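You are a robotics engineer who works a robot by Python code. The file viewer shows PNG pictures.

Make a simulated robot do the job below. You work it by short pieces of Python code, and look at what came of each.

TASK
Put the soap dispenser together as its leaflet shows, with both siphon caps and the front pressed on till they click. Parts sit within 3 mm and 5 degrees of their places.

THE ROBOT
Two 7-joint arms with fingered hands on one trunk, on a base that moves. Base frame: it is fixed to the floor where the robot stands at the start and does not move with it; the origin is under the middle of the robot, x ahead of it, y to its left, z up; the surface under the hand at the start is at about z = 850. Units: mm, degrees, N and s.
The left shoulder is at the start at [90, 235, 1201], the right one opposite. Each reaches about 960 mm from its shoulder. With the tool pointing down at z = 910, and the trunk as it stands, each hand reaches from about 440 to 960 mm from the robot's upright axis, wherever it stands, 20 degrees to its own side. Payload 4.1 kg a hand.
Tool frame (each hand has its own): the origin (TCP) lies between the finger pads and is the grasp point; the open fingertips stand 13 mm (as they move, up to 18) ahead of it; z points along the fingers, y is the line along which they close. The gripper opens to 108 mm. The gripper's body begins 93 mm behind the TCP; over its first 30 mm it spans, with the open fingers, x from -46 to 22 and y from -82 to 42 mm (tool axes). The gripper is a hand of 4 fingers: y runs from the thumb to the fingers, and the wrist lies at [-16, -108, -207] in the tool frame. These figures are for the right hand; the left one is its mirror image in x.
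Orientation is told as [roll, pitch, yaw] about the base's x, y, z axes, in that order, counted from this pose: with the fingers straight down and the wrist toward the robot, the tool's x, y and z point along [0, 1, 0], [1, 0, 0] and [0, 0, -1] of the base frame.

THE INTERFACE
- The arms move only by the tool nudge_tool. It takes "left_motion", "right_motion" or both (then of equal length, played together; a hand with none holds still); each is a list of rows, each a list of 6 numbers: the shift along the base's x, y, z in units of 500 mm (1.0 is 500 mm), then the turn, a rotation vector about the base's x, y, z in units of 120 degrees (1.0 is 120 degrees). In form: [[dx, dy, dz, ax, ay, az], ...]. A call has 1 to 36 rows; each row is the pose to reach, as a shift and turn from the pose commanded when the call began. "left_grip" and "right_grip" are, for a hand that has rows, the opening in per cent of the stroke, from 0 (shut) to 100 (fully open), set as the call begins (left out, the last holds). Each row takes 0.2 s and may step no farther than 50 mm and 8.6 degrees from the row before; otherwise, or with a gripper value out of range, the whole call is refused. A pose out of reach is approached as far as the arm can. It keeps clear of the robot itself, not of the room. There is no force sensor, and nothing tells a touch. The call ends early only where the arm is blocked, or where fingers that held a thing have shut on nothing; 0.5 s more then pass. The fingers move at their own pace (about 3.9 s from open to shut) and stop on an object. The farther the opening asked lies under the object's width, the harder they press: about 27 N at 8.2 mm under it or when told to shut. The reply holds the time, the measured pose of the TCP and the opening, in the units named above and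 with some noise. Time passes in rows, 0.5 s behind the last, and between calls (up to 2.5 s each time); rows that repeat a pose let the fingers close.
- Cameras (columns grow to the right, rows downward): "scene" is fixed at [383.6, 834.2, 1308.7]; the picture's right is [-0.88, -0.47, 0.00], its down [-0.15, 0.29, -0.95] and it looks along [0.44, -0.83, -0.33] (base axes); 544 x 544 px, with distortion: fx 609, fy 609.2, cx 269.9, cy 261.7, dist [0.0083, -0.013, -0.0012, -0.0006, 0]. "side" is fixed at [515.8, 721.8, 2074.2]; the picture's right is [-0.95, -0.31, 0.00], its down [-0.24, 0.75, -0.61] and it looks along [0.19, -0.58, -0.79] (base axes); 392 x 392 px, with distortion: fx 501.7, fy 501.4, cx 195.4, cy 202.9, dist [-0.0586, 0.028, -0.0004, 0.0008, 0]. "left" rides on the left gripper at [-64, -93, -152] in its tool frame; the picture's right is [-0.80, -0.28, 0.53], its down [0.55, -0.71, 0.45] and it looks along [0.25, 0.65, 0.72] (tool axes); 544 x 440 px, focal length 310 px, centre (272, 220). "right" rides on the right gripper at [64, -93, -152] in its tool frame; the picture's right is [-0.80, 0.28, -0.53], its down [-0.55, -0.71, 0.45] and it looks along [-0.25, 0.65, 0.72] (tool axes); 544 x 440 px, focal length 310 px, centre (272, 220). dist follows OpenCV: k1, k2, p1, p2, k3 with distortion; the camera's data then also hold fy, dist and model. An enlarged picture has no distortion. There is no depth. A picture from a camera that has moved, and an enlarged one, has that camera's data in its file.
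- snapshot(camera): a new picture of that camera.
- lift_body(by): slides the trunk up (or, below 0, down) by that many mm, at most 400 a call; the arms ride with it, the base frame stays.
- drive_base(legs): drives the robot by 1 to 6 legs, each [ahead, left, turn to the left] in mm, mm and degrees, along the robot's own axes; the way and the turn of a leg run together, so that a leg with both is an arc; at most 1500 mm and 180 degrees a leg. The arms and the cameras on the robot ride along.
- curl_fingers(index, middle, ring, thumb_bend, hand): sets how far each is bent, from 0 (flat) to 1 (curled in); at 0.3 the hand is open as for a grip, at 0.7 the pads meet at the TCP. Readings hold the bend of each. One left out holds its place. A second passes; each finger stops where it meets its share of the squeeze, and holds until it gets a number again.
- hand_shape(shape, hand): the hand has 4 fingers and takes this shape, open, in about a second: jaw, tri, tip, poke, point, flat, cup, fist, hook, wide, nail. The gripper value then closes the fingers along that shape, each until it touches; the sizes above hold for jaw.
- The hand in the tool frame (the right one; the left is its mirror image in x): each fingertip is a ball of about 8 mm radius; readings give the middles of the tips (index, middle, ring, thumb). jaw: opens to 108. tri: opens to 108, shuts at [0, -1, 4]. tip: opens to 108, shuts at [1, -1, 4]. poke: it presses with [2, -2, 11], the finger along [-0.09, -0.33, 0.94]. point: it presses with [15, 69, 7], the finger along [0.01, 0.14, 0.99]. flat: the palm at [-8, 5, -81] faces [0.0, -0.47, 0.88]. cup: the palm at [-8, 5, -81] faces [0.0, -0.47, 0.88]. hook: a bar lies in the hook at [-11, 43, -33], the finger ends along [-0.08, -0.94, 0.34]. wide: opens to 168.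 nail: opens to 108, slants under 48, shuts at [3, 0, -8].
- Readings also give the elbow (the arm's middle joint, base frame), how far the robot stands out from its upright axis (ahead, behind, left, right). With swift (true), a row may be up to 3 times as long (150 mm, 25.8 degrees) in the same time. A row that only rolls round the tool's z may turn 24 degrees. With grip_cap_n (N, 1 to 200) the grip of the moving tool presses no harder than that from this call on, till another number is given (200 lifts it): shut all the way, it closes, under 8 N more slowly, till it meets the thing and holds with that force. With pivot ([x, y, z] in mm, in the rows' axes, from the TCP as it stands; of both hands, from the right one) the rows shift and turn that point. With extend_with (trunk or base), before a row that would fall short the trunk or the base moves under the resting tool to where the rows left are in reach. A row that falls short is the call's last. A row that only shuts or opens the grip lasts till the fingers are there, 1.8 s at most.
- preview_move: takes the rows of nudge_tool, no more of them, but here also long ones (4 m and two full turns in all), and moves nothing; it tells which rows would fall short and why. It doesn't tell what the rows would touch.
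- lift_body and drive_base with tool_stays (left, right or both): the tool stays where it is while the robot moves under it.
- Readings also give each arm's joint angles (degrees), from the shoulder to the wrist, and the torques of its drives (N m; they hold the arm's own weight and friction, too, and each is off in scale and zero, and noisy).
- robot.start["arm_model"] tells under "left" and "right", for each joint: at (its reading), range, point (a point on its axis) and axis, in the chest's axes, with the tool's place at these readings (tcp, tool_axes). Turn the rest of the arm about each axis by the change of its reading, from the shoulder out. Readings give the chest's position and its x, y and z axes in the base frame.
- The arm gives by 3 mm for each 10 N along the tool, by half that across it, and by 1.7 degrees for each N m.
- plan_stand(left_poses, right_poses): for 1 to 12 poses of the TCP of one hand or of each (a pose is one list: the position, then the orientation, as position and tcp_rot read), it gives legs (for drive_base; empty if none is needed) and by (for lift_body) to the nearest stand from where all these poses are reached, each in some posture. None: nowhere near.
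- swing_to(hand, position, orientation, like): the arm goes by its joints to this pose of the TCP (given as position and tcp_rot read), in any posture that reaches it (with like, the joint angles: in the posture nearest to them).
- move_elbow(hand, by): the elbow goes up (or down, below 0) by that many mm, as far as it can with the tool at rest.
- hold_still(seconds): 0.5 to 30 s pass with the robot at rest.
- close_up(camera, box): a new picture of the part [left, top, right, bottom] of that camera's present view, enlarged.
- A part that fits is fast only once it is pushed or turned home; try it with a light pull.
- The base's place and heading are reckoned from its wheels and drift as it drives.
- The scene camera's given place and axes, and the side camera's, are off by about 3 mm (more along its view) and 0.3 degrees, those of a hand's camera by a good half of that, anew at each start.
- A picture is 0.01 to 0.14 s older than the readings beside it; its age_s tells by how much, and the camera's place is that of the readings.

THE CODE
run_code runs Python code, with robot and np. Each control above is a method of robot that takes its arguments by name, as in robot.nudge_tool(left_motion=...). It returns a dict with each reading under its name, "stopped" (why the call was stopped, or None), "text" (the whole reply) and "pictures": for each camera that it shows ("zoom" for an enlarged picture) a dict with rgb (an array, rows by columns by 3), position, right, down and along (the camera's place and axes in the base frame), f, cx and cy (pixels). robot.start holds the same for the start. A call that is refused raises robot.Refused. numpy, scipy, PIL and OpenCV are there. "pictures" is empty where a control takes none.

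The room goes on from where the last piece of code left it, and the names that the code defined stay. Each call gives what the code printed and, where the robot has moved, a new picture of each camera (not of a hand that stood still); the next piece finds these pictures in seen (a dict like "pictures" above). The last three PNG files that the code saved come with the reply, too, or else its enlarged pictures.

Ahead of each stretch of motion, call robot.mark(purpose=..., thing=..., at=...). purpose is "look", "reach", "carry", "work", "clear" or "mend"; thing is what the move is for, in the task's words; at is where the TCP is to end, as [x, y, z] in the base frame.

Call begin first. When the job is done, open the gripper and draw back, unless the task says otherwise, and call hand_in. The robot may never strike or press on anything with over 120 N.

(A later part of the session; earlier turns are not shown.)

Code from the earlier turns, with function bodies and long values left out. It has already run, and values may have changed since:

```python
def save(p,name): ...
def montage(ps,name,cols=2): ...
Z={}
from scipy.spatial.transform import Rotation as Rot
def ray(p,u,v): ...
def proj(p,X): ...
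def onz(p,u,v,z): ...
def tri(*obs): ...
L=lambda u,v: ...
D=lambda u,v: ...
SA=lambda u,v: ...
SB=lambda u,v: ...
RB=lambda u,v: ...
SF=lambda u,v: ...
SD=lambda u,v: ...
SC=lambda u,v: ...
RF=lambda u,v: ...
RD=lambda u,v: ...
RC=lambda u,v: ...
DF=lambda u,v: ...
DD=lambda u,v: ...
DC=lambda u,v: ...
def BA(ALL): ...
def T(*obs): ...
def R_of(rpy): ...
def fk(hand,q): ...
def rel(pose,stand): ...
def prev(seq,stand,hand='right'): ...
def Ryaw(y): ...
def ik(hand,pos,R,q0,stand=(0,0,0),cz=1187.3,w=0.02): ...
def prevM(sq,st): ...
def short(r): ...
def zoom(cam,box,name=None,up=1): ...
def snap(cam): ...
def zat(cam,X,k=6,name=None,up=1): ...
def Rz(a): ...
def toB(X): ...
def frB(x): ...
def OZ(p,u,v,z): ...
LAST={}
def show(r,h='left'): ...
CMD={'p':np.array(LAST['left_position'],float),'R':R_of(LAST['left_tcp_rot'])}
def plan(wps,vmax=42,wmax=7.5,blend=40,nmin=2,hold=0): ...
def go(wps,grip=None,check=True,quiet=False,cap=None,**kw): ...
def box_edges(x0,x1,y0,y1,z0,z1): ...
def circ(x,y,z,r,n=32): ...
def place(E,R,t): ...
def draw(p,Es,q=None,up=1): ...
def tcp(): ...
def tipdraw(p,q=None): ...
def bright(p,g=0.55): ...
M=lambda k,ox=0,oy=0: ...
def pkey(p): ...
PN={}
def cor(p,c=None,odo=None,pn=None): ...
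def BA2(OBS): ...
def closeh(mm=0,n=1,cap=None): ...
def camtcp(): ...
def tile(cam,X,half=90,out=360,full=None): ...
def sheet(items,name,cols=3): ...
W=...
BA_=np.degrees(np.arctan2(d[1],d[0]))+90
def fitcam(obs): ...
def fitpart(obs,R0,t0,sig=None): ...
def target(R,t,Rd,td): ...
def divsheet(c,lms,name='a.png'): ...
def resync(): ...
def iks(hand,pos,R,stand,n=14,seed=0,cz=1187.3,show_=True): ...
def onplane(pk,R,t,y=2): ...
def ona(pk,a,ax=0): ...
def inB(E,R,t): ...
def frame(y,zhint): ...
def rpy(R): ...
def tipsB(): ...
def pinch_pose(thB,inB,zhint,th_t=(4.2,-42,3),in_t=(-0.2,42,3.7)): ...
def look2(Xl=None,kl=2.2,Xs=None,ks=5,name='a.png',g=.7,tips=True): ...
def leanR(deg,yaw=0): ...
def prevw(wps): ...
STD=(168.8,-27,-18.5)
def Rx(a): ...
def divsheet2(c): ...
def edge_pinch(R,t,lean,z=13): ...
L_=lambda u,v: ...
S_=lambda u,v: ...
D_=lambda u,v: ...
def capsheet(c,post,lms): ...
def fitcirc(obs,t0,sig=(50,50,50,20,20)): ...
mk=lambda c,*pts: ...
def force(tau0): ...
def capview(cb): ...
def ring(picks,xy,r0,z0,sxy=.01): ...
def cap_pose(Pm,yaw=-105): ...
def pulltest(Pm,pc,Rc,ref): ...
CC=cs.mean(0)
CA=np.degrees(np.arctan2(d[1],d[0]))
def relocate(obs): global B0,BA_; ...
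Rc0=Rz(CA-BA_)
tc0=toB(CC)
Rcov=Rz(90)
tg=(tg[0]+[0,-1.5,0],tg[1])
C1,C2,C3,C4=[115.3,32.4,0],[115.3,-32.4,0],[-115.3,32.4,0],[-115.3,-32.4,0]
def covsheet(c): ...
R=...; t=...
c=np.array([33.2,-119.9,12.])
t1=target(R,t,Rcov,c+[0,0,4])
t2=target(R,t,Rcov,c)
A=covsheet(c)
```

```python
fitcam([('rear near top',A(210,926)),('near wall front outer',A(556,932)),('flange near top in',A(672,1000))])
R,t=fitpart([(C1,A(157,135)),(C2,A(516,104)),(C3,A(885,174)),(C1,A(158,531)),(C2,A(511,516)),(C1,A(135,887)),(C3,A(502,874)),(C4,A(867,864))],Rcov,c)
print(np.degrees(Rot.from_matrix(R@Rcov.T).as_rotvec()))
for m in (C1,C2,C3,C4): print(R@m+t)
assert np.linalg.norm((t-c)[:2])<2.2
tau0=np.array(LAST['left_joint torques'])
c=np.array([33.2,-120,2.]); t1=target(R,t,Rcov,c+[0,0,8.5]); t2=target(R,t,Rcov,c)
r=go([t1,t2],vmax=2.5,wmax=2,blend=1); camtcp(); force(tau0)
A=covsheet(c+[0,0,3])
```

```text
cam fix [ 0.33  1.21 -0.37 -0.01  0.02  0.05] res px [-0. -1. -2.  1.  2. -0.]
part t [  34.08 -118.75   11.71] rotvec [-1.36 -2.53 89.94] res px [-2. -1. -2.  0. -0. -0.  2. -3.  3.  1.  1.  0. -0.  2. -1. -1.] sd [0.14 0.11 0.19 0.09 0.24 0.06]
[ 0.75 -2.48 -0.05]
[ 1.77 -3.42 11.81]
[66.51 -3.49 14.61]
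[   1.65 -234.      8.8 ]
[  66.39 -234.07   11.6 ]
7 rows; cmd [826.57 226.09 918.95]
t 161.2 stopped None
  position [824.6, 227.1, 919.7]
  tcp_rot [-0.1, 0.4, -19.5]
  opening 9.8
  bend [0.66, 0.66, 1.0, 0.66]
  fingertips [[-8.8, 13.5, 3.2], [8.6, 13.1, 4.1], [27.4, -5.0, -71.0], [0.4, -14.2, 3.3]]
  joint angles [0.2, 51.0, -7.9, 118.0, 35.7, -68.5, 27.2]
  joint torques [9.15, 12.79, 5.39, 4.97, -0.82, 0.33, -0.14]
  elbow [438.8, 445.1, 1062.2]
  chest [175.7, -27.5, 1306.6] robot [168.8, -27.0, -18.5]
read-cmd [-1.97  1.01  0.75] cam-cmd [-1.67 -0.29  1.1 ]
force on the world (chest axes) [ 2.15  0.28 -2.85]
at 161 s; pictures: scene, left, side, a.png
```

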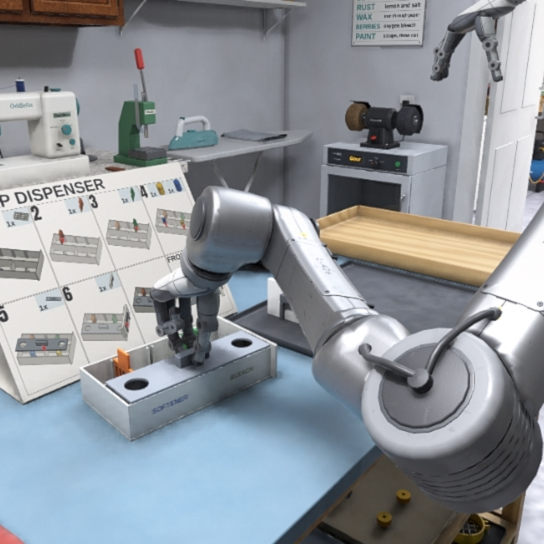

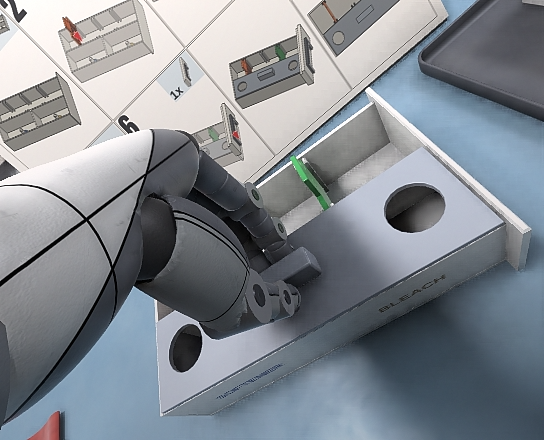

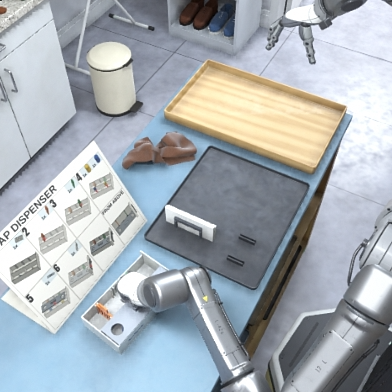

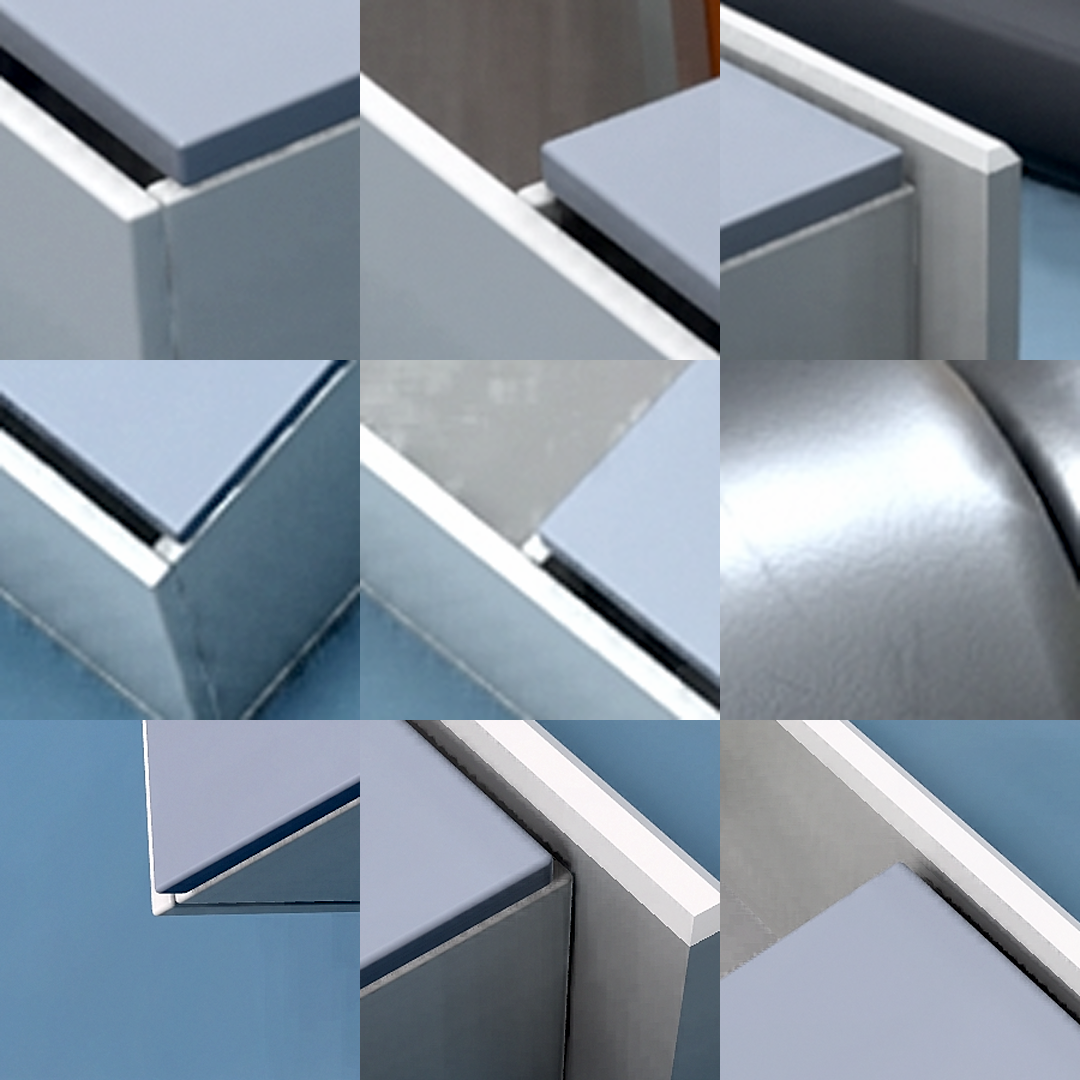

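```python
a_,b_=W['front ch near'],W['front ch far']; FA=np.degrees(np.arctan2(*(b_-a_)[1::-1])); print(a_,b_,FA)
F0=a_.copy(); F0[2]=852.6
def toF(X): return Rz(FA).T@(np.asarray(X)-F0)
def onF(pk,val,ax):
    p,u,v=pk; o,d=ray(cor(p),u,v); o=toF(o); d=Rz(FA).T@d; return o+d*(val-o[ax])/d[ax]
f1=M('r_f1');f2=M('r_f2',544);sf=M('s_f',544,544);l3=M('l3_fr',0,440);l2=M('l2_front')
for n,p in dict(outer_top=f1(340,181),outer_bot=f1(273,398),seam_bot=f1(293,380),lip_bot=f1(335,352),lip_mid=f1(367,257),far_top=f2(908,133),far_lip_top=f2(858,177),far_lip_bot=f2(763,369),far_seam_bot=f2(786,353),far_outer_bot=f2(799,346)).items(): print(n,onF(p,0,1))
xl=onF(f2(858,177),0,1)[0]
print('lip back',onF(f2(746,350),xl,0),onF(f2(818,205),xl,0))
zt=toF(a_)[2]
print('bar/panel',onF(f1(313,125),zt,2),onF(f2(869,100),zt,2),onF(l3(275,746),zt,2))
for n,o in {'panel top near front':[f1(245,47),sf(837,652),DF(325,211)],'panel top near back':[f1(297,91),l3(252,812),sf(850,640)],'panel top far front':[f2(840,23),l2(131,112),SF(45,107)],'panel top far back':[f2(881,57),l2(156,99),SF(60,100)],'handle top far':[SF(113,201),l2(202,234),DF(108,153)],'handle top near':[SF(353,270),sf(649,722),DF(261,219)],'panel bot near':[f1(179,318),SF(466,428),DF(323,288)]}.items():
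    X,e=T(*o); print(n,toF(X),e)
for n,p in dict(hb=sf(646,785),ht=sf(649,722)).items(): print(n,onF(p,27,1))
```

```text
[716.39 -62.77 912.91] [868.   -89.11 912.61] -9.855687718178626
outer_top [-3.87  0.   60.47]
outer_bot [-3.26  0.   -0.26]
seam_bot [0.32 0.   1.2 ]
lip_bot [8.79 0.   0.39]
lip_mid [ 8.64  0.   28.21]
far_top [154.18   0.    59.83]
far_lip_top [142.56   0.    55.6 ]
far_lip_bot [143.69   0.     0.1 ]
far_seam_bot [150.42   0.    -0.13]
far_outer_bot [154.77   0.    -1.26]
lip back [142.56   3.89   2.24] [142.56   3.93  43.77]
bar/panel [ 0.11  8.36 60.31] [153.25   8.1   60.31] [-4.37  0.33 60.31]
panel top near front [-4.06 17.63 70.5 ] [0.4, 1.4, 1.1]
panel top near back [-3.63  9.89 69.5 ] [0.5, 0.6, 0.2]
panel top far front [153.15  17.65  69.4 ] [0.5, 0.8, 0.7]
panel top far back [152.85   9.47  69.5 ] [0.5, 0.2, 0.3]
handle top far [119.33  25.37  48.6 ] [0.5, 1.0, 1.0]
handle top near [30.5  23.74 48.4 ] [0.5, 0.5, 0.5]
panel bot near [-4.96 16.97  3.3 ] [0.6, 1.6, 1.9]
hb [28.96 27.   37.6 ]
ht [28.74 27.   50.46]
at 161 s; pictures: none, as the robot has not moved
```

```python
# front model: origin = bottom centre of the channel's outer face, y toward the handle
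FRONT=box_edges(-79.15,79.15,8.3,18.5,0,70.3)+box_edges(-79.15,79.15,0,8.3,0,60.3)+box_edges(-46,46,18.5,26.5,37.6,50)+box_edges(-67.4,67.4,0,0,0,55.8)
Rfr=Rz(FA-BA_); tfr=toB(F0+Rz(FA)@np.array([75.15,0,0]))
def front_grip(R,t): return pinch_pose(R@np.array([0,26.3,59.4])+t,R@np.array([0,-6.3,57.8])+t,-R[:,2],th_t=(0,-16.5,5.8),in_t=(0,16,6.0))
pf,Rf_=front_grip(Rfr,tfr); print(pf,rpy(Rf_))
Rfin=Rz(180); tfin=np.array([65,-232.4,-49.]); pe,Re=front_grip(Rfin,tfin); print(pe,rpy(Re))
pm=(pf+pe)/2+[0,0,85]
w=[(CMD['p']+[0,0,60],CMD['R']),(pf+[0,0,60],Rf_),(pf,Rf_),(pf+[0,0,70],Rf_),(pm,Rz(85)@Rf_),(pe+[0,0,80],Re),(pe,Re)]
prevw(w); q=np.array(LAST['left_joint angles'])
for p_,R_ in w:
    q,e,m,el=ik('left',p_,R_,q,STD,cz=1307); print(q.round(0),round(e,1),round(m),el.round(0))
iks('left',pe+[0,0,60],Re,STD,cz=1307);
```

```text
[792.05 -66.28 917.08] [  0.     2.46 -99.86]
[815.98 100.56 915.88] [ 0.    2.46 70.88]
every row is in reach
[  5.  76. -22. 123.  43. -56.  47.] 0.0 21 [ 478.  509. 1208.]
[ 54.  56. -58. 108.  89. -58. -26.] 0.0 36 [ 663.  331. 1217.]
[ 50.  52. -60. 104.  85. -55. -30.] 0.0 40 [ 654.  323. 1183.]
[ 55.  57. -59. 108.  91. -58. -26.] 0.0 36 [ 665.  332. 1228.]
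[ 56.  68. -75. 128.  36. -72.  87.] 0.0 16 [ 640.  388. 1266.]
[  85.   62. -103.  119.   74.  -94.  166.] 0.1 6 [ 686.  307. 1368.]
[ 69.  58. -94. 113.  63. -97. 165.] 0.1 7 [ 684.  311. 1278.]
   left [  89.   58. -108.   95. -102.   86.  -34.] 29 [ 696.  274. 1382.]
   left [  35.  -16.   21.   95.  -60. -108.   60.] 7 [ 488.   -5. 1012.]
   left [  81.   61. -101.  118.   71.  -95.  166.] 6 [ 688.  308. 1346.]
at 161 s; pictures: scene, side
```

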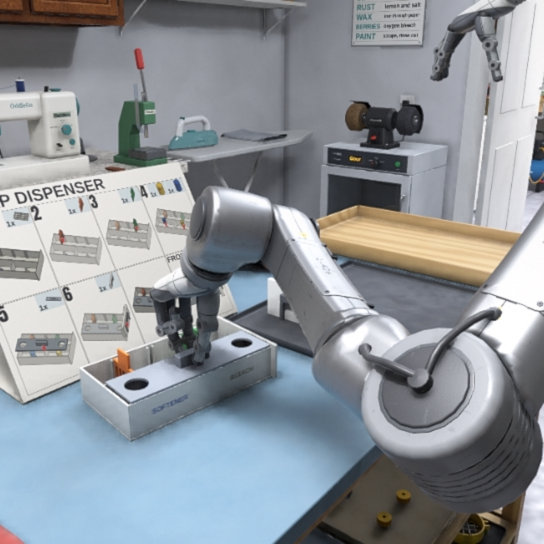

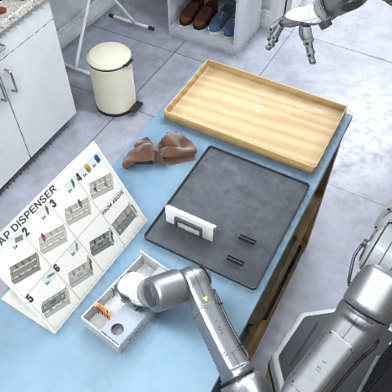

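```python
robot.mark(purpose='clear',thing='cover',at=(CMD['p']+[0,0,50]).tolist())
r=closeh(26,cap=200); assert LAST['left_opening']>17
robot.mark(purpose='reach',thing='front',at=pf.tolist())
r=go([(CMD['p']+[0,0,60],CMD['R']),(pf+[0,0,62],Rf_),(pf+[0,0,26],Rf_)],grip=34,blend=[25,18]); camtcp(); print((tipsB()-tfr)@Rfr)
cc=frB(tfr+Rfr@np.array([0,9,68])); pl=zat('left',cc,2.2); ps=zat('scene',cc,8); pd=zat('side',cc,8); pb=zoom('scene',[70,270,290,490])
montage([draw(dict(p,**tipdraw(bright(p,.8))),[inB(FRONT,Rfr,tfr)]) for p in (pl,ps,pd)]+[pb],'a.png')
```

```text
t 162.8 stopped None
  position [824.4, 227.2, 919.3]
  tcp_rot [-0.1, 0.4, -19.5]
  opening 27.0
  bend [0.59, 0.6, 0.95, 0.6]
  fingertips [[-8.4, 22.1, 4.1], [8.5, 21.3, 3.2], [26.5, -8.1, -59.9], [1.2, -22.1, 3.5]]
  joint angles [0.1, 51.0, -7.9, 118.0, 35.7, -68.5, 27.2]
  joint torques [9.37, 13.75, 5.56, 5.4, -0.89, 0.39, -0.13]
  elbow [438.8, 445.1, 1062.2]
  chest [175.8, -27.4, 1306.5] robot [168.7, -27.0, -18.5]
15 rows; cmd [792.05 -66.28 943.08]
t 166.2 stopped None
  position [792.2, -68.3, 941.2]
  tcp_rot [0.2, 2.4, -99.8]
  opening 33.2
  bend [0.58, 0.57, 0.95, 0.58]
  fingertips [[-8.9, 23.6, 3.6], [8.9, 24.6, 4.6], [26.5, -8.1, -59.9], [2.2, -25.1, 3.3]]
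  joint angles [37.5, 41.8, -35.9, 105.6, 75.1, -75.9, -30.8]
  joint torques [18.15, 7.43, 6.63, 4.7, -0.26, 0.48, -0.15]
  elbow [618.2, 299.4, 1098.4]
  chest [176.3, -28.7, 1306.3] robot [168.7, -27.0, -18.5]
read-cmd [ 0.15 -2.02 -1.88] cam-cmd [-0.73 -4.46 -2.5 ]
[[ -8.37 -15.91  83.98]
 [  9.43 -16.85  83.  ]
 [ 26.78  13.14 148.88]
 [  2.68  32.75  86.36]]
at 166 s; pictures: scene, left, side, a.png
```

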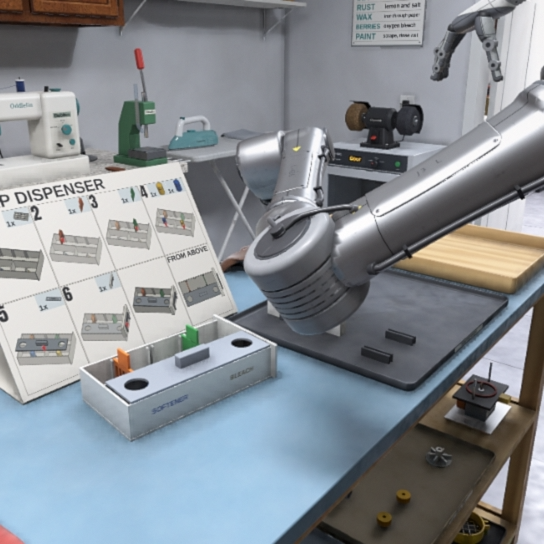

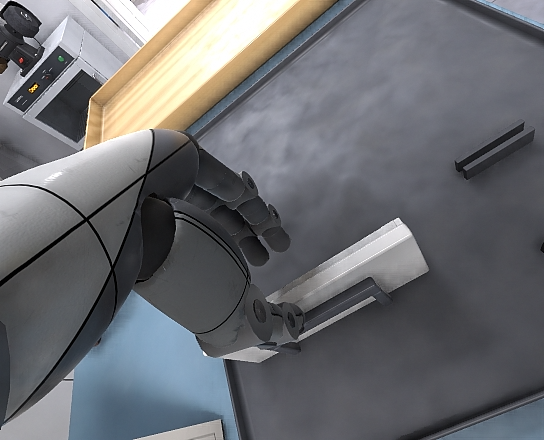

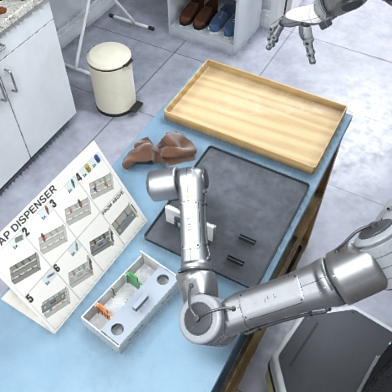

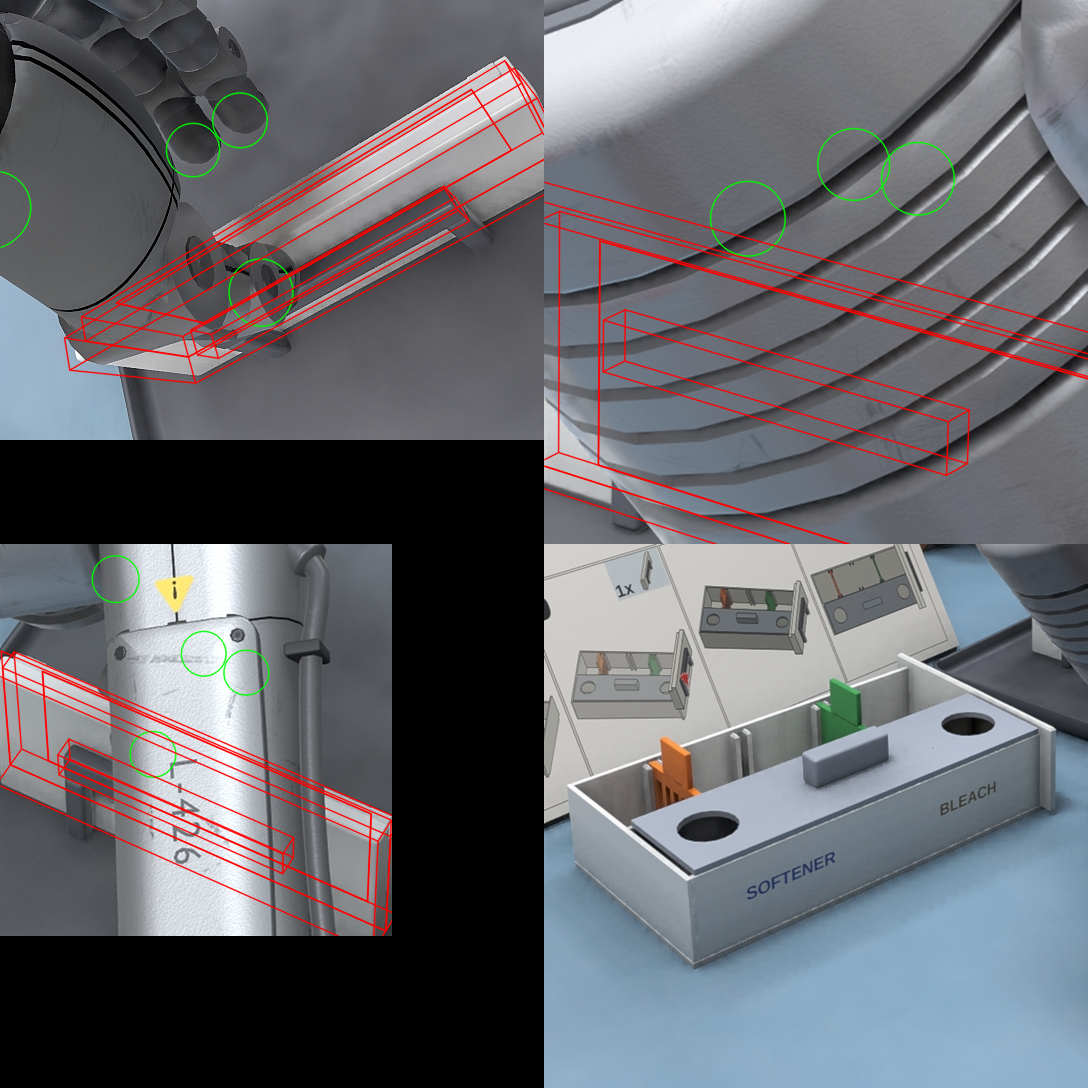

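```python
r=go([(CMD['p']+[0.3,1.6,-24.8],Rf_)],grip=25,vmax=10); camtcp(); print((tipsB()-tfr)@Rfr)
wF=lambda m:frB(Rfr@np.array(m,float)+tfr)
A=sheet([('left',wF([-75.15,0,60.3])),('left',wF([-79.15,18.5,0])),('left',wF([79.15,18.5,0])),('left',wF([-5,-4,60]),215),('left',wF([0,24,56]),215),('left',wF([-46,26.5,50]))],'a.png')
```

```text
5 rows; cmd [792.35 -64.68 918.28]
t 167.7 stopped None
  position [791.7, -67.4, 925.8]
  tcp_rot [0.6, 2.0, -99.8]
  opening 25.4
  bend [0.61, 0.63, 0.95, 0.61]
  fingertips [[-9.0, 20.2, 3.8], [8.7, 19.0, 3.1], [26.5, -8.1, -59.9], [0.9, -22.5, 3.0]]
  joint angles [36.3, 41.2, -36.4, 104.1, 74.3, -74.1, -32.9]
  joint torques [10.94, 9.28, 1.81, 0.77, -0.66, -1.03, -0.22]
  elbow [612.0, 299.6, 1091.2]
  chest [174.2, -29.2, 1308.0] robot [168.7, -27.0, -18.5]
read-cmd [-0.65 -2.72  7.52] cam-cmd [-1.17 -4.03  6.56]
[[ -9.1  -11.73  68.6 ]
 [  8.6  -10.54  69.53]
 [ 25.71  14.35 133.62]
 [  0.75  30.92  71.  ]]
at 168 s; pictures: scene, left, side, a.png
```

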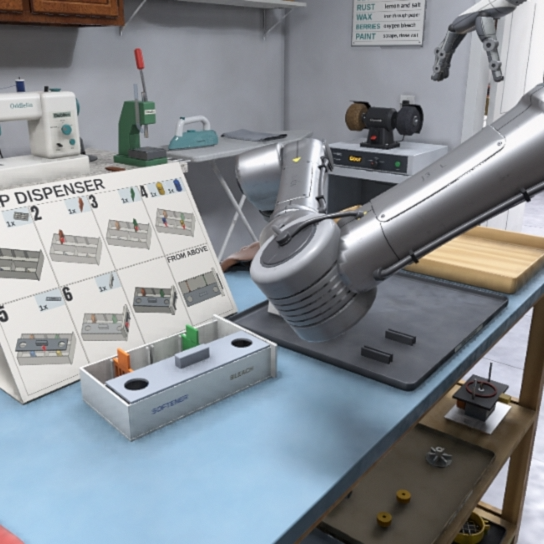

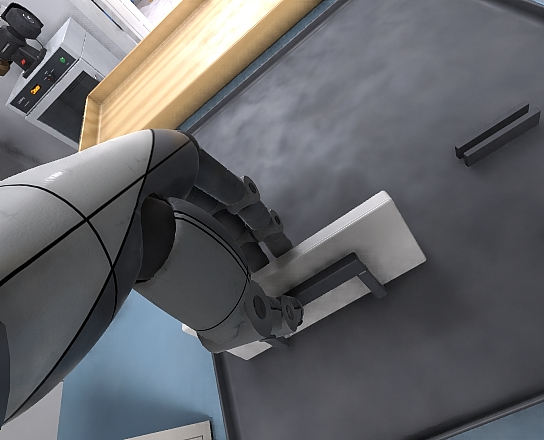

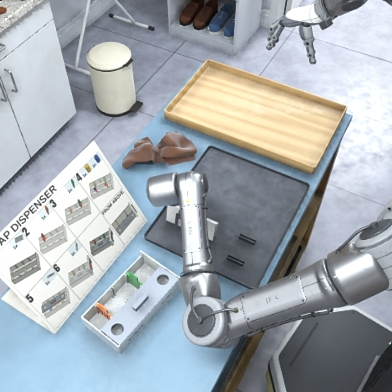

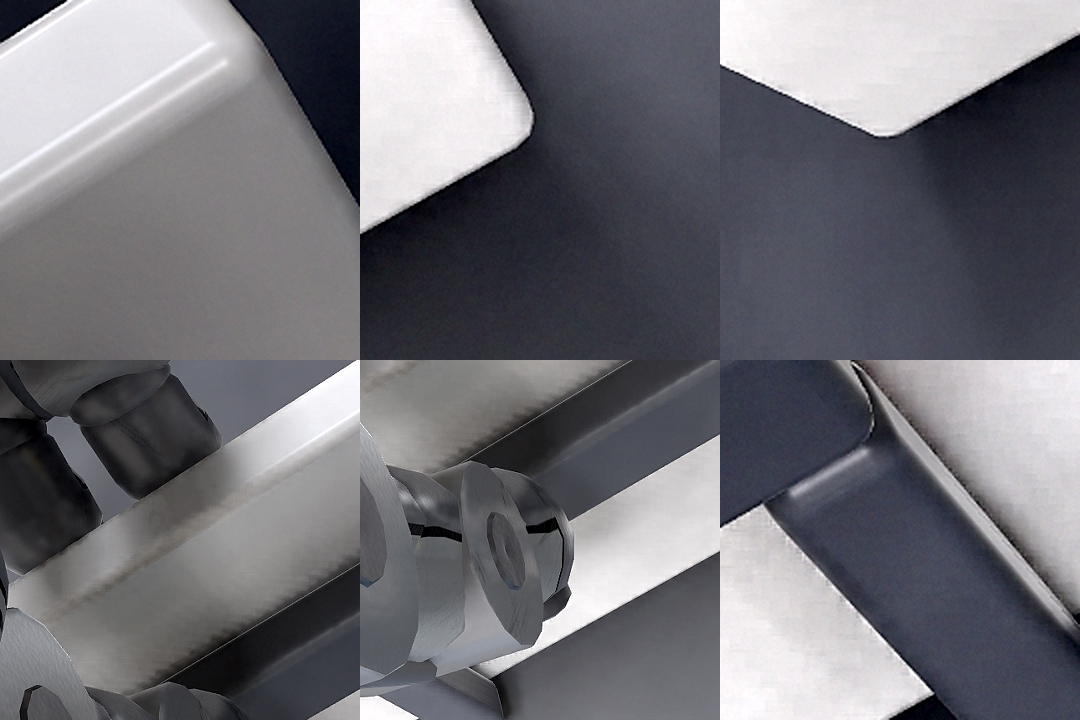

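```python
A=sheet([('left',(385,194)),('left',(424,260)),('left',(246,360)),('left',(357,257)),('left',(184,328)),('left',(384,294)),('side',wF([79,5,60]),70),('side',wF([-79,5,50]),70),('scene',wF([79,10,20]),90)],'a.png')
```

```text
at 168 s; pictures: a.png
```

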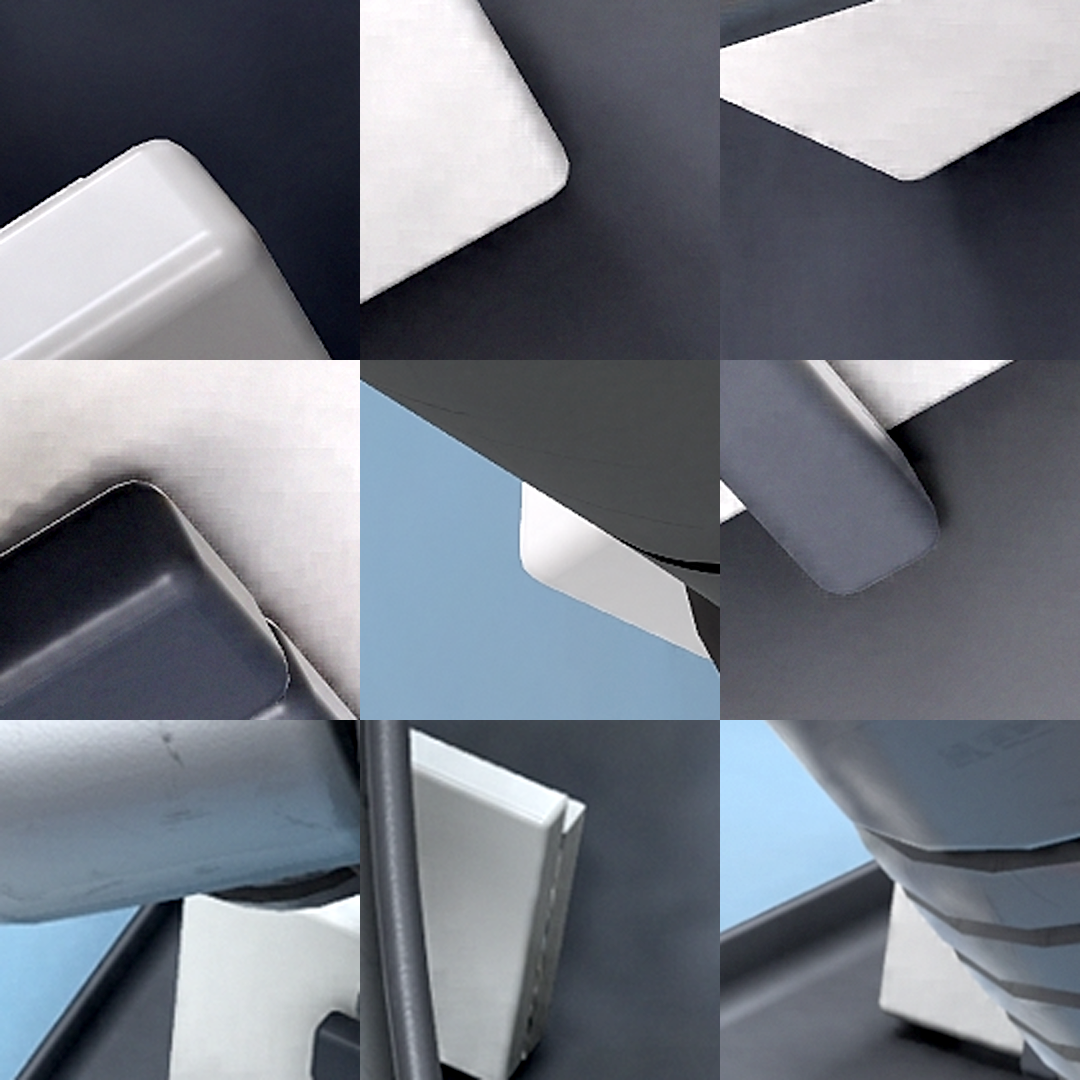

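```python
PN[pkey(A.ts[0])]=np.array([0,1.4,-.5,-.02,0,.03])
Rt,tt_=fitpart([([-78.6,8.9,69.7],A(160,140)),([-78.6,17.9,0.6],A(569,176)),([78.6,17.9,0.6],A(906,181)),([78.6,17.9,69.7],A(525,570)),([-79,0,60.3],A(586,802)),([-78.6,8.9,69.7],A(566,797)),([-78.6,17.9,69.7],A(546,826)),([78.6,17.9,0.6],A(879,1006))],Rfr@Rx(8),tfr)
print(np.degrees(Rot.from_matrix(Rfr.T@Rt).as_rotvec()),(tt_-tfr)@Rfr); print((tipsB()-tt_)@Rt)
```

```text
part t [  97.39 -416.04  -48.35] rotvec [11.85  0.91  8.94] res px [-3. -6. -0.  4.  1. -5. -5.  3.  1.  9.  4.  5.  2.  5. -3.  9.] sd [0.13 0.15 0.24 0.17 0.13 0.1 ]
[11.87 -0.05 -0.29] [-1.05  0.88 -0.56]
[[ -7.96   1.85  70.29]
 [  9.73   3.29  70.93]
 [ 26.74  40.92 128.5 ]
 [  1.68  44.13  63.85]]
at 168 s; pictures: none, as the robot has not moved
```

```python
robot.mark(purpose='mend',thing='front',at=(CMD['p']+[0,1,12]).tolist())
r=go([(CMD['p']+[0.2,1.5,7],Rf_),(CMD['p']+[0.2,1.5,12],Rf_)],vmax=2.5,blend=1); camtcp(); print((tipsB()-tfr)@Rfr)
A=sheet([('left',wF([-78.6,8.9,69.7])),('left',wF([-78.6,17.9,0.6])),('left',wF([78.6,17.9,0.6])),('left',wF([-5,-4,60]),215),('side',wF([-79,5,50]),70),('scene',wF([79,10,20]),90)],'a.png')
```

```text
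8 rows; cmd [792.55 -63.18 930.28]
t 170.3 stopped None
  position [792.3, -63.8, 929.7]
  tcp_rot [0.2, 2.5, -99.7]
  opening 25.6
  bend [0.61, 0.6, 0.95, 0.61]
  fingertips [[-9.0, 20.2, 3.8], [9.1, 21.0, 4.4], [26.5, -8.1, -59.9], [0.9, -21.0, 2.7]]
  joint angles [36.5, 41.9, -36.2, 105.1, 74.7, -75.0, -31.9]
  joint torques [18.09, 7.46, 6.55, 4.71, -0.18, 0.48, -0.16]
  elbow [615.7, 306.5, 1092.8]
  chest [177.2, -29.6, 1307.1] robot [168.7, -27.0, -18.5]
read-cmd [-0.25 -0.62 -0.58] cam-cmd [-1.42 -1.11  0.15]
[[ -9.11  -8.06  72.39]
 [  8.99  -8.79  71.82]
 [ 26.1   17.53 137.39]
 [  0.67  33.08  75.32]]
at 170 s; pictures: scene, left, side, a.png
```

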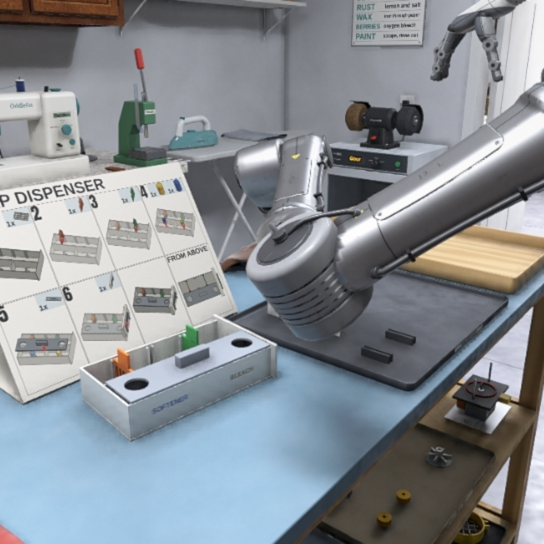

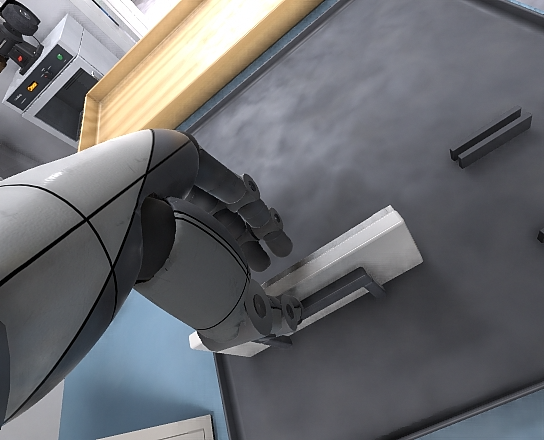

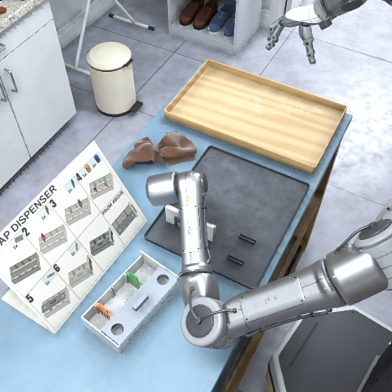

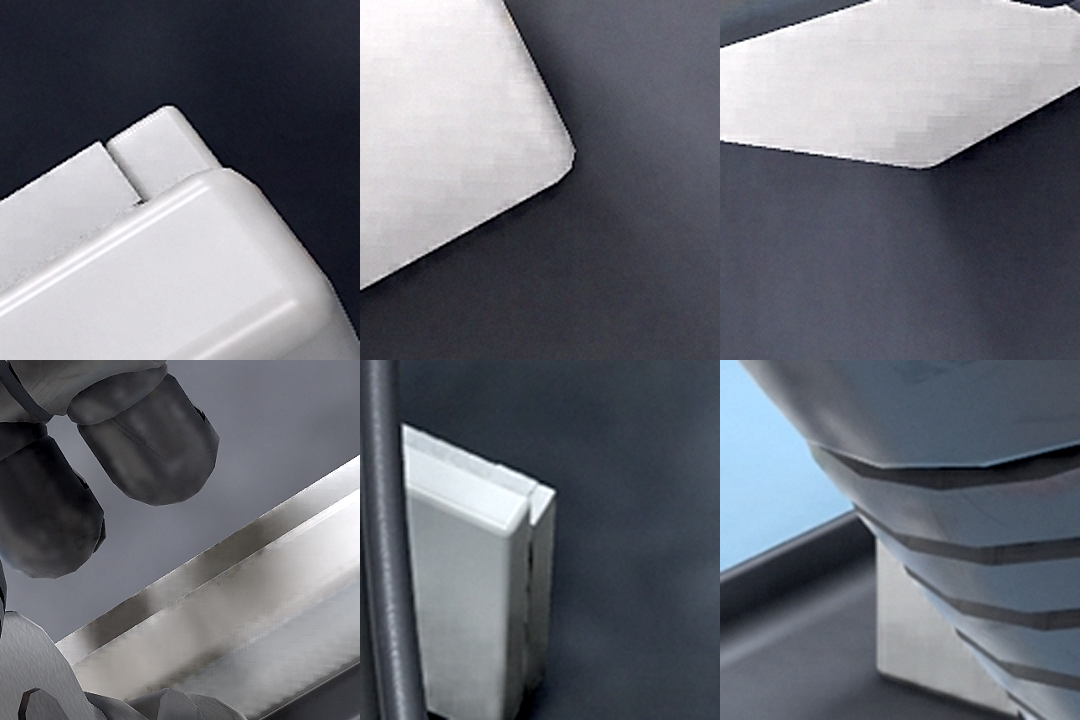

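```python
PN[pkey(A.ts[0])]=np.array([0,1.4,-.5,-.02,0,.03])
Rfr2,tfr2=fitpart([([-75.15,0,60.3],A(103,142)),([-78.6,17.9,0.6],A(574,165)),([78.6,17.9,0.6],A(928,168)),([-79,0,60.3],A(556,489)),([-78.6,17.9,69.7],A(510,537)),([78.6,17.9,0.6],A(877,671))],Rfr,tfr,sig=[10,10,.3,.1,.1,5])
print((tfr2-tfr)@Rfr)
robot.mark(purpose='reach',thing='front',at=(CMD['p']+[0,-3,-11.6]).tolist())
r=go([(CMD['p']+[-0.5,-3,0],Rf_),(CMD['p']+[-0.5,-3,-11.4],Rf_)],grip=32,vmax=2.5,blend=1); camtcp(); print((tipsB()-tfr2)@Rfr2)
Rfr,tfr=Rfr2,tfr2
A=sheet([('left',wF([-78.6,8.9,69.7])),('left',wF([-78.6,17.9,0.6])),('left',wF([78.6,17.9,0.6])),('left',wF([-5,-4,60]),215),('side',wF([-79,5,50]),70),('left',wF([0,26,56]),215)],'a.png')
```

```text
part t [  96.8  -415.51  -47.63] rotvec [0.05 0.06 9.26] res px [ 0.  4.  1. -5. -5. -1.  2.  6.  3. -1. -5.  6.] sd [0.11 0.14 0.22 0.09 0.08 0.09]
[-1.55  1.5   0.16]
8 rows; cmd [792.05 -66.18 918.88]
t 172.5 stopped None
  position [791.9, -66.9, 917.2]
  tcp_rot [0.2, 2.5, -99.7]
  opening 31.2
  bend [0.59, 0.58, 0.95, 0.58]
  fingertips [[-9.4, 23.4, 4.1], [9.2, 24.1, 4.3], [26.5, -8.1, -59.9], [2.1, -24.7, 3.3]]
  joint angles [36.1, 41.2, -36.9, 104.0, 73.9, -74.1, -32.8]
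  joint torques [18.53, 7.34, 6.43, 4.63, -0.18, 0.42, -0.11]
  elbow [609.8, 304.1, 1088.4]
  chest [177.2, -29.6, 1307.1] robot [168.8, -27.0, -18.5]
read-cmd [-0.15 -0.72 -1.68] cam-cmd [-0.72 -0.81 -1.95]
[[ -7.87 -15.81  59.3 ]
 [ 10.73 -16.45  59.15]
 [ 27.67  13.03 124.74]
 [  3.49  32.24  62.2 ]]
at 172 s; pictures: scene, left, side, a.png
```

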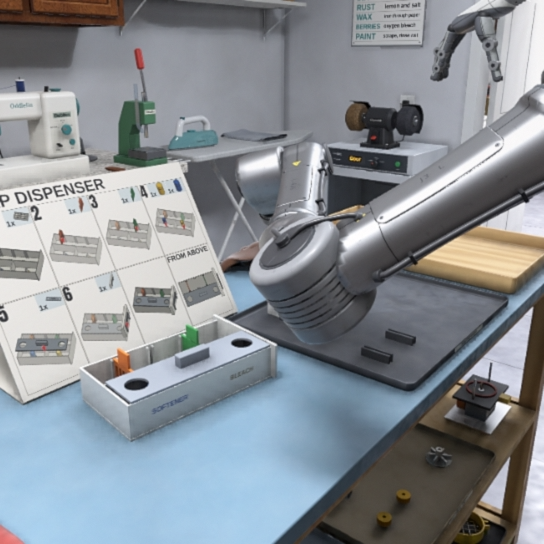

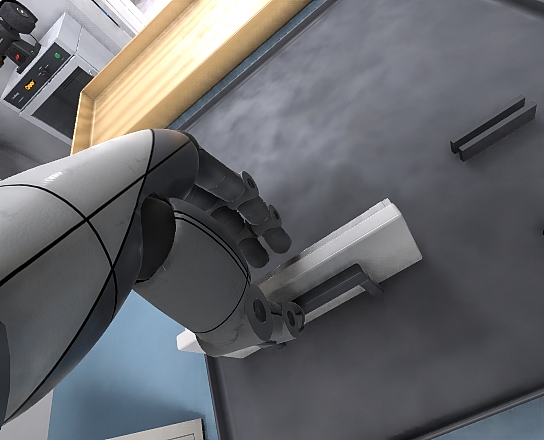

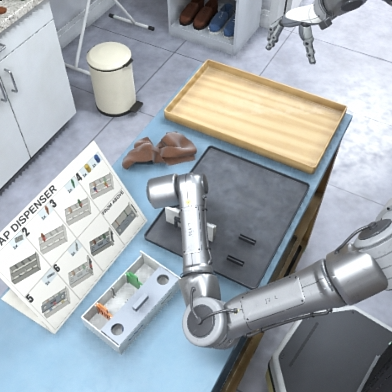

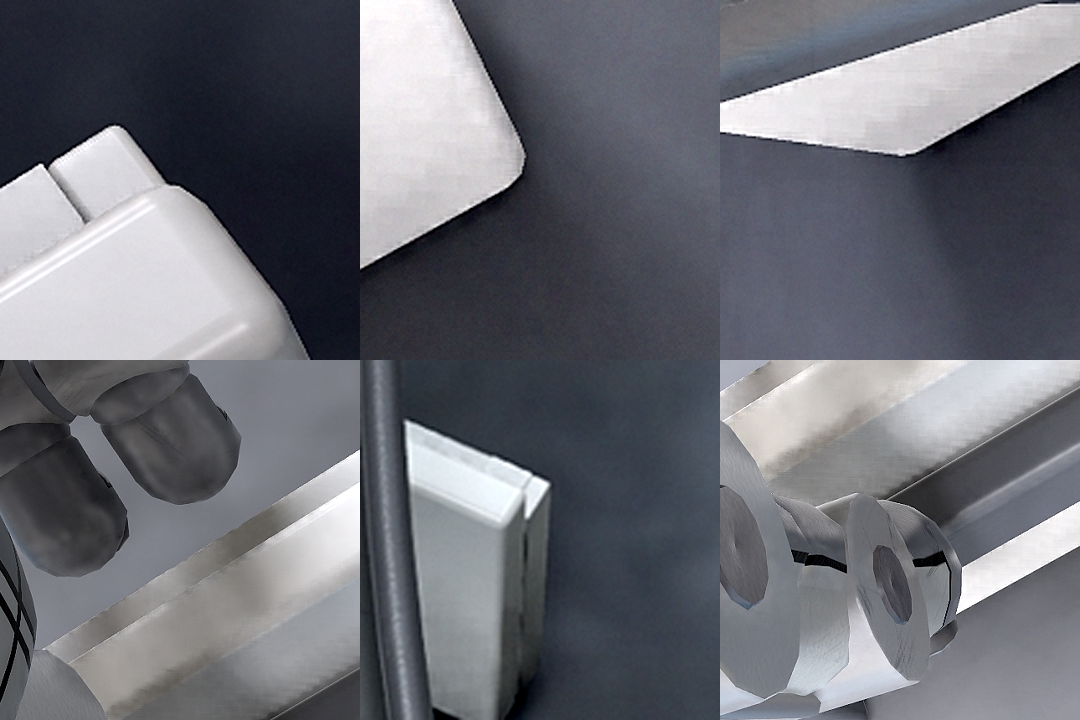

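```python
r=go([(CMD['p']+[-1.2,1.6,0.7],Rf_)],grip=25,nmin=2,quiet=True); camtcp()
r=closeh(0,cap=7); print((tipsB()-tfr)@Rfr)
A=sheet([('left',wF([-78.6,8.9,69.7])),('left',wF([-78.6,17.9,0.6])),('left',wF([78.6,17.9,0.6])),('left',wF([-5,-4,60]),215),('side',wF([-79,5,50]),70),('left',wF([0,26,56]),215)],'a.png')
```

```text
read-cmd [-0.95 -0.72 -0.78] cam-cmd [-0.42 -0.11 -1.15]
t 174.6 stopped None
  position [789.5, -65.7, 918.7]
  tcp_rot [0.2, 2.5, -99.7]
  opening 15.2
  bend [0.64, 0.64, 0.98, 0.65]
  fingertips [[-10.3, 15.9, 4.8], [10.3, 16.4, 4.0], [27.2, -8.3, -64.7], [0.1, -14.3, 2.9]]
  joint angles [35.8, 41.4, -36.8, 104.4, 73.9, -74.1, -32.7]
  joint torques [18.31, 7.13, 6.46, 5.14, -0.17, 0.4, -0.1]
  elbow [611.6, 304.5, 1090.6]
  chest [177.2, -29.6, 1307.1] robot [168.8, -27.0, -18.5]
[[-11.36  -7.51  60.41]
 [  9.24  -7.99  61.28]
 [ 25.78  13.8  131.04]
 [ -1.05  22.6   63.64]]
at 175 s; pictures: scene, left, side, a.png
```

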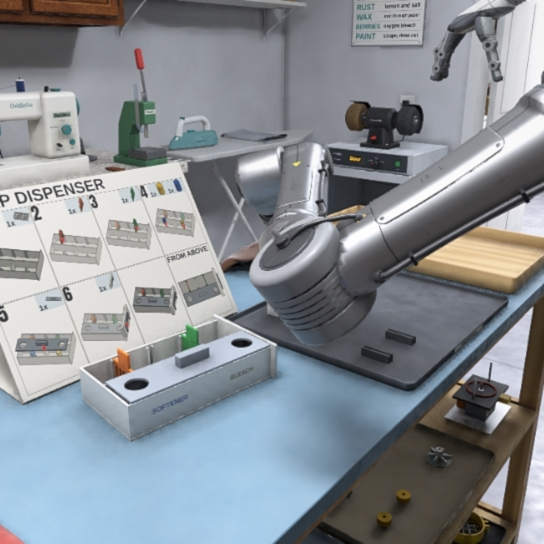

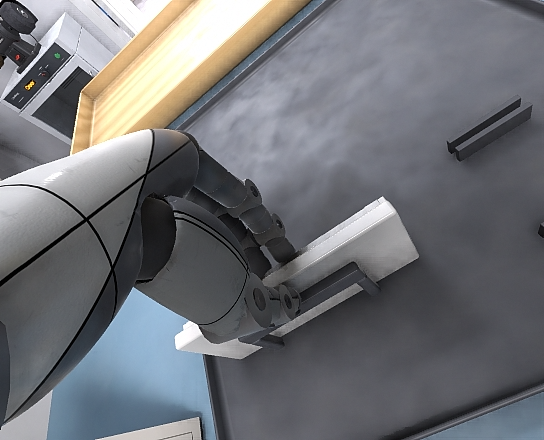

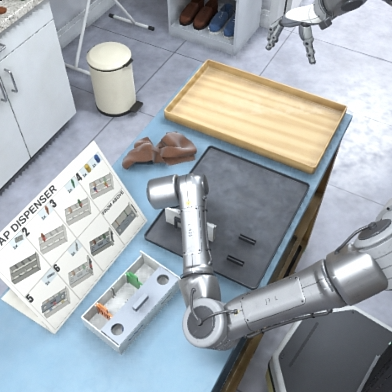

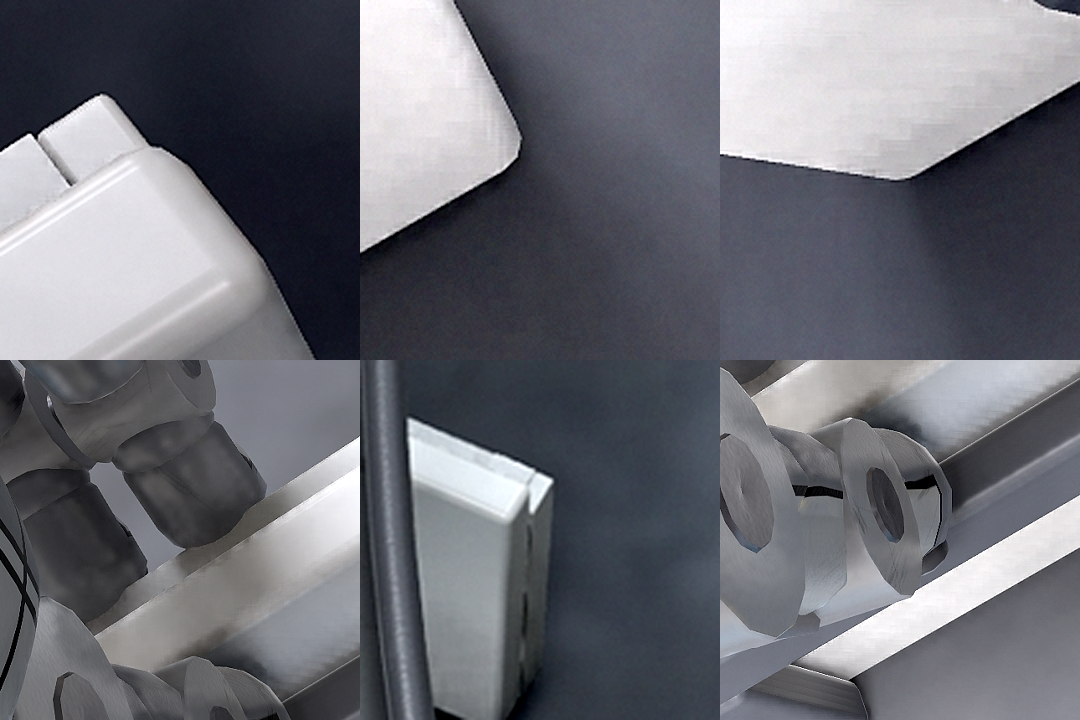

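```python
r=go([(CMD['p'],Rf_)],grip=23,cap=200,nmin=1,quiet=True); print(LAST['left_opening'])
r=go([(CMD['p']+[0.6,0.5,-2.6],Rf_)],nmin=2,quiet=True); camtcp()
r=closeh(0,cap=7); print((tipsB()-tfr)@Rfr)
A=sheet([('left',wF([-78.6,8.9,69.7])),('left',wF([-78.6,17.9,0.6])),('left',wF([78.6,17.9,0.6])),('left',wF([-5,-4,60]),215),('side',wF([-79,5,50]),70),('left',wF([0,26,56]),215)],'a.png')
```

```text
22.0
read-cmd [-0.35 -1.02  0.42] cam-cmd [-0.32  0.59  0.15]
t 177.8 stopped None
  position [791.1, -65.2, 917.3]
  tcp_rot [0.2, 2.5, -99.7]
  opening 14.2
  bend [0.64, 0.65, 0.97, 0.64]
  fingertips [[-9.6, 15.0, 4.6], [9.3, 15.2, 4.6], [26.6, -8.4, -64.2], [-0.3, -16.3, 3.0]]
  joint angles [35.8, 41.4, -36.8, 104.2, 74.0, -74.0, -32.9]
  joint torques [17.94, 8.04, 6.54, 5.0, -0.19, 0.4, -0.16]
  elbow [612.4, 305.0, 1090.4]
  chest [177.2, -29.6, 1307.1] robot [168.8, -27.0, -18.5]
[[ -9.17  -5.86  59.25]
 [  9.73  -6.01  59.33]
 [ 26.67  14.69 129.15]
 [  0.03  25.37  62.23]]
at 178 s; pictures: scene, side, a.png
```

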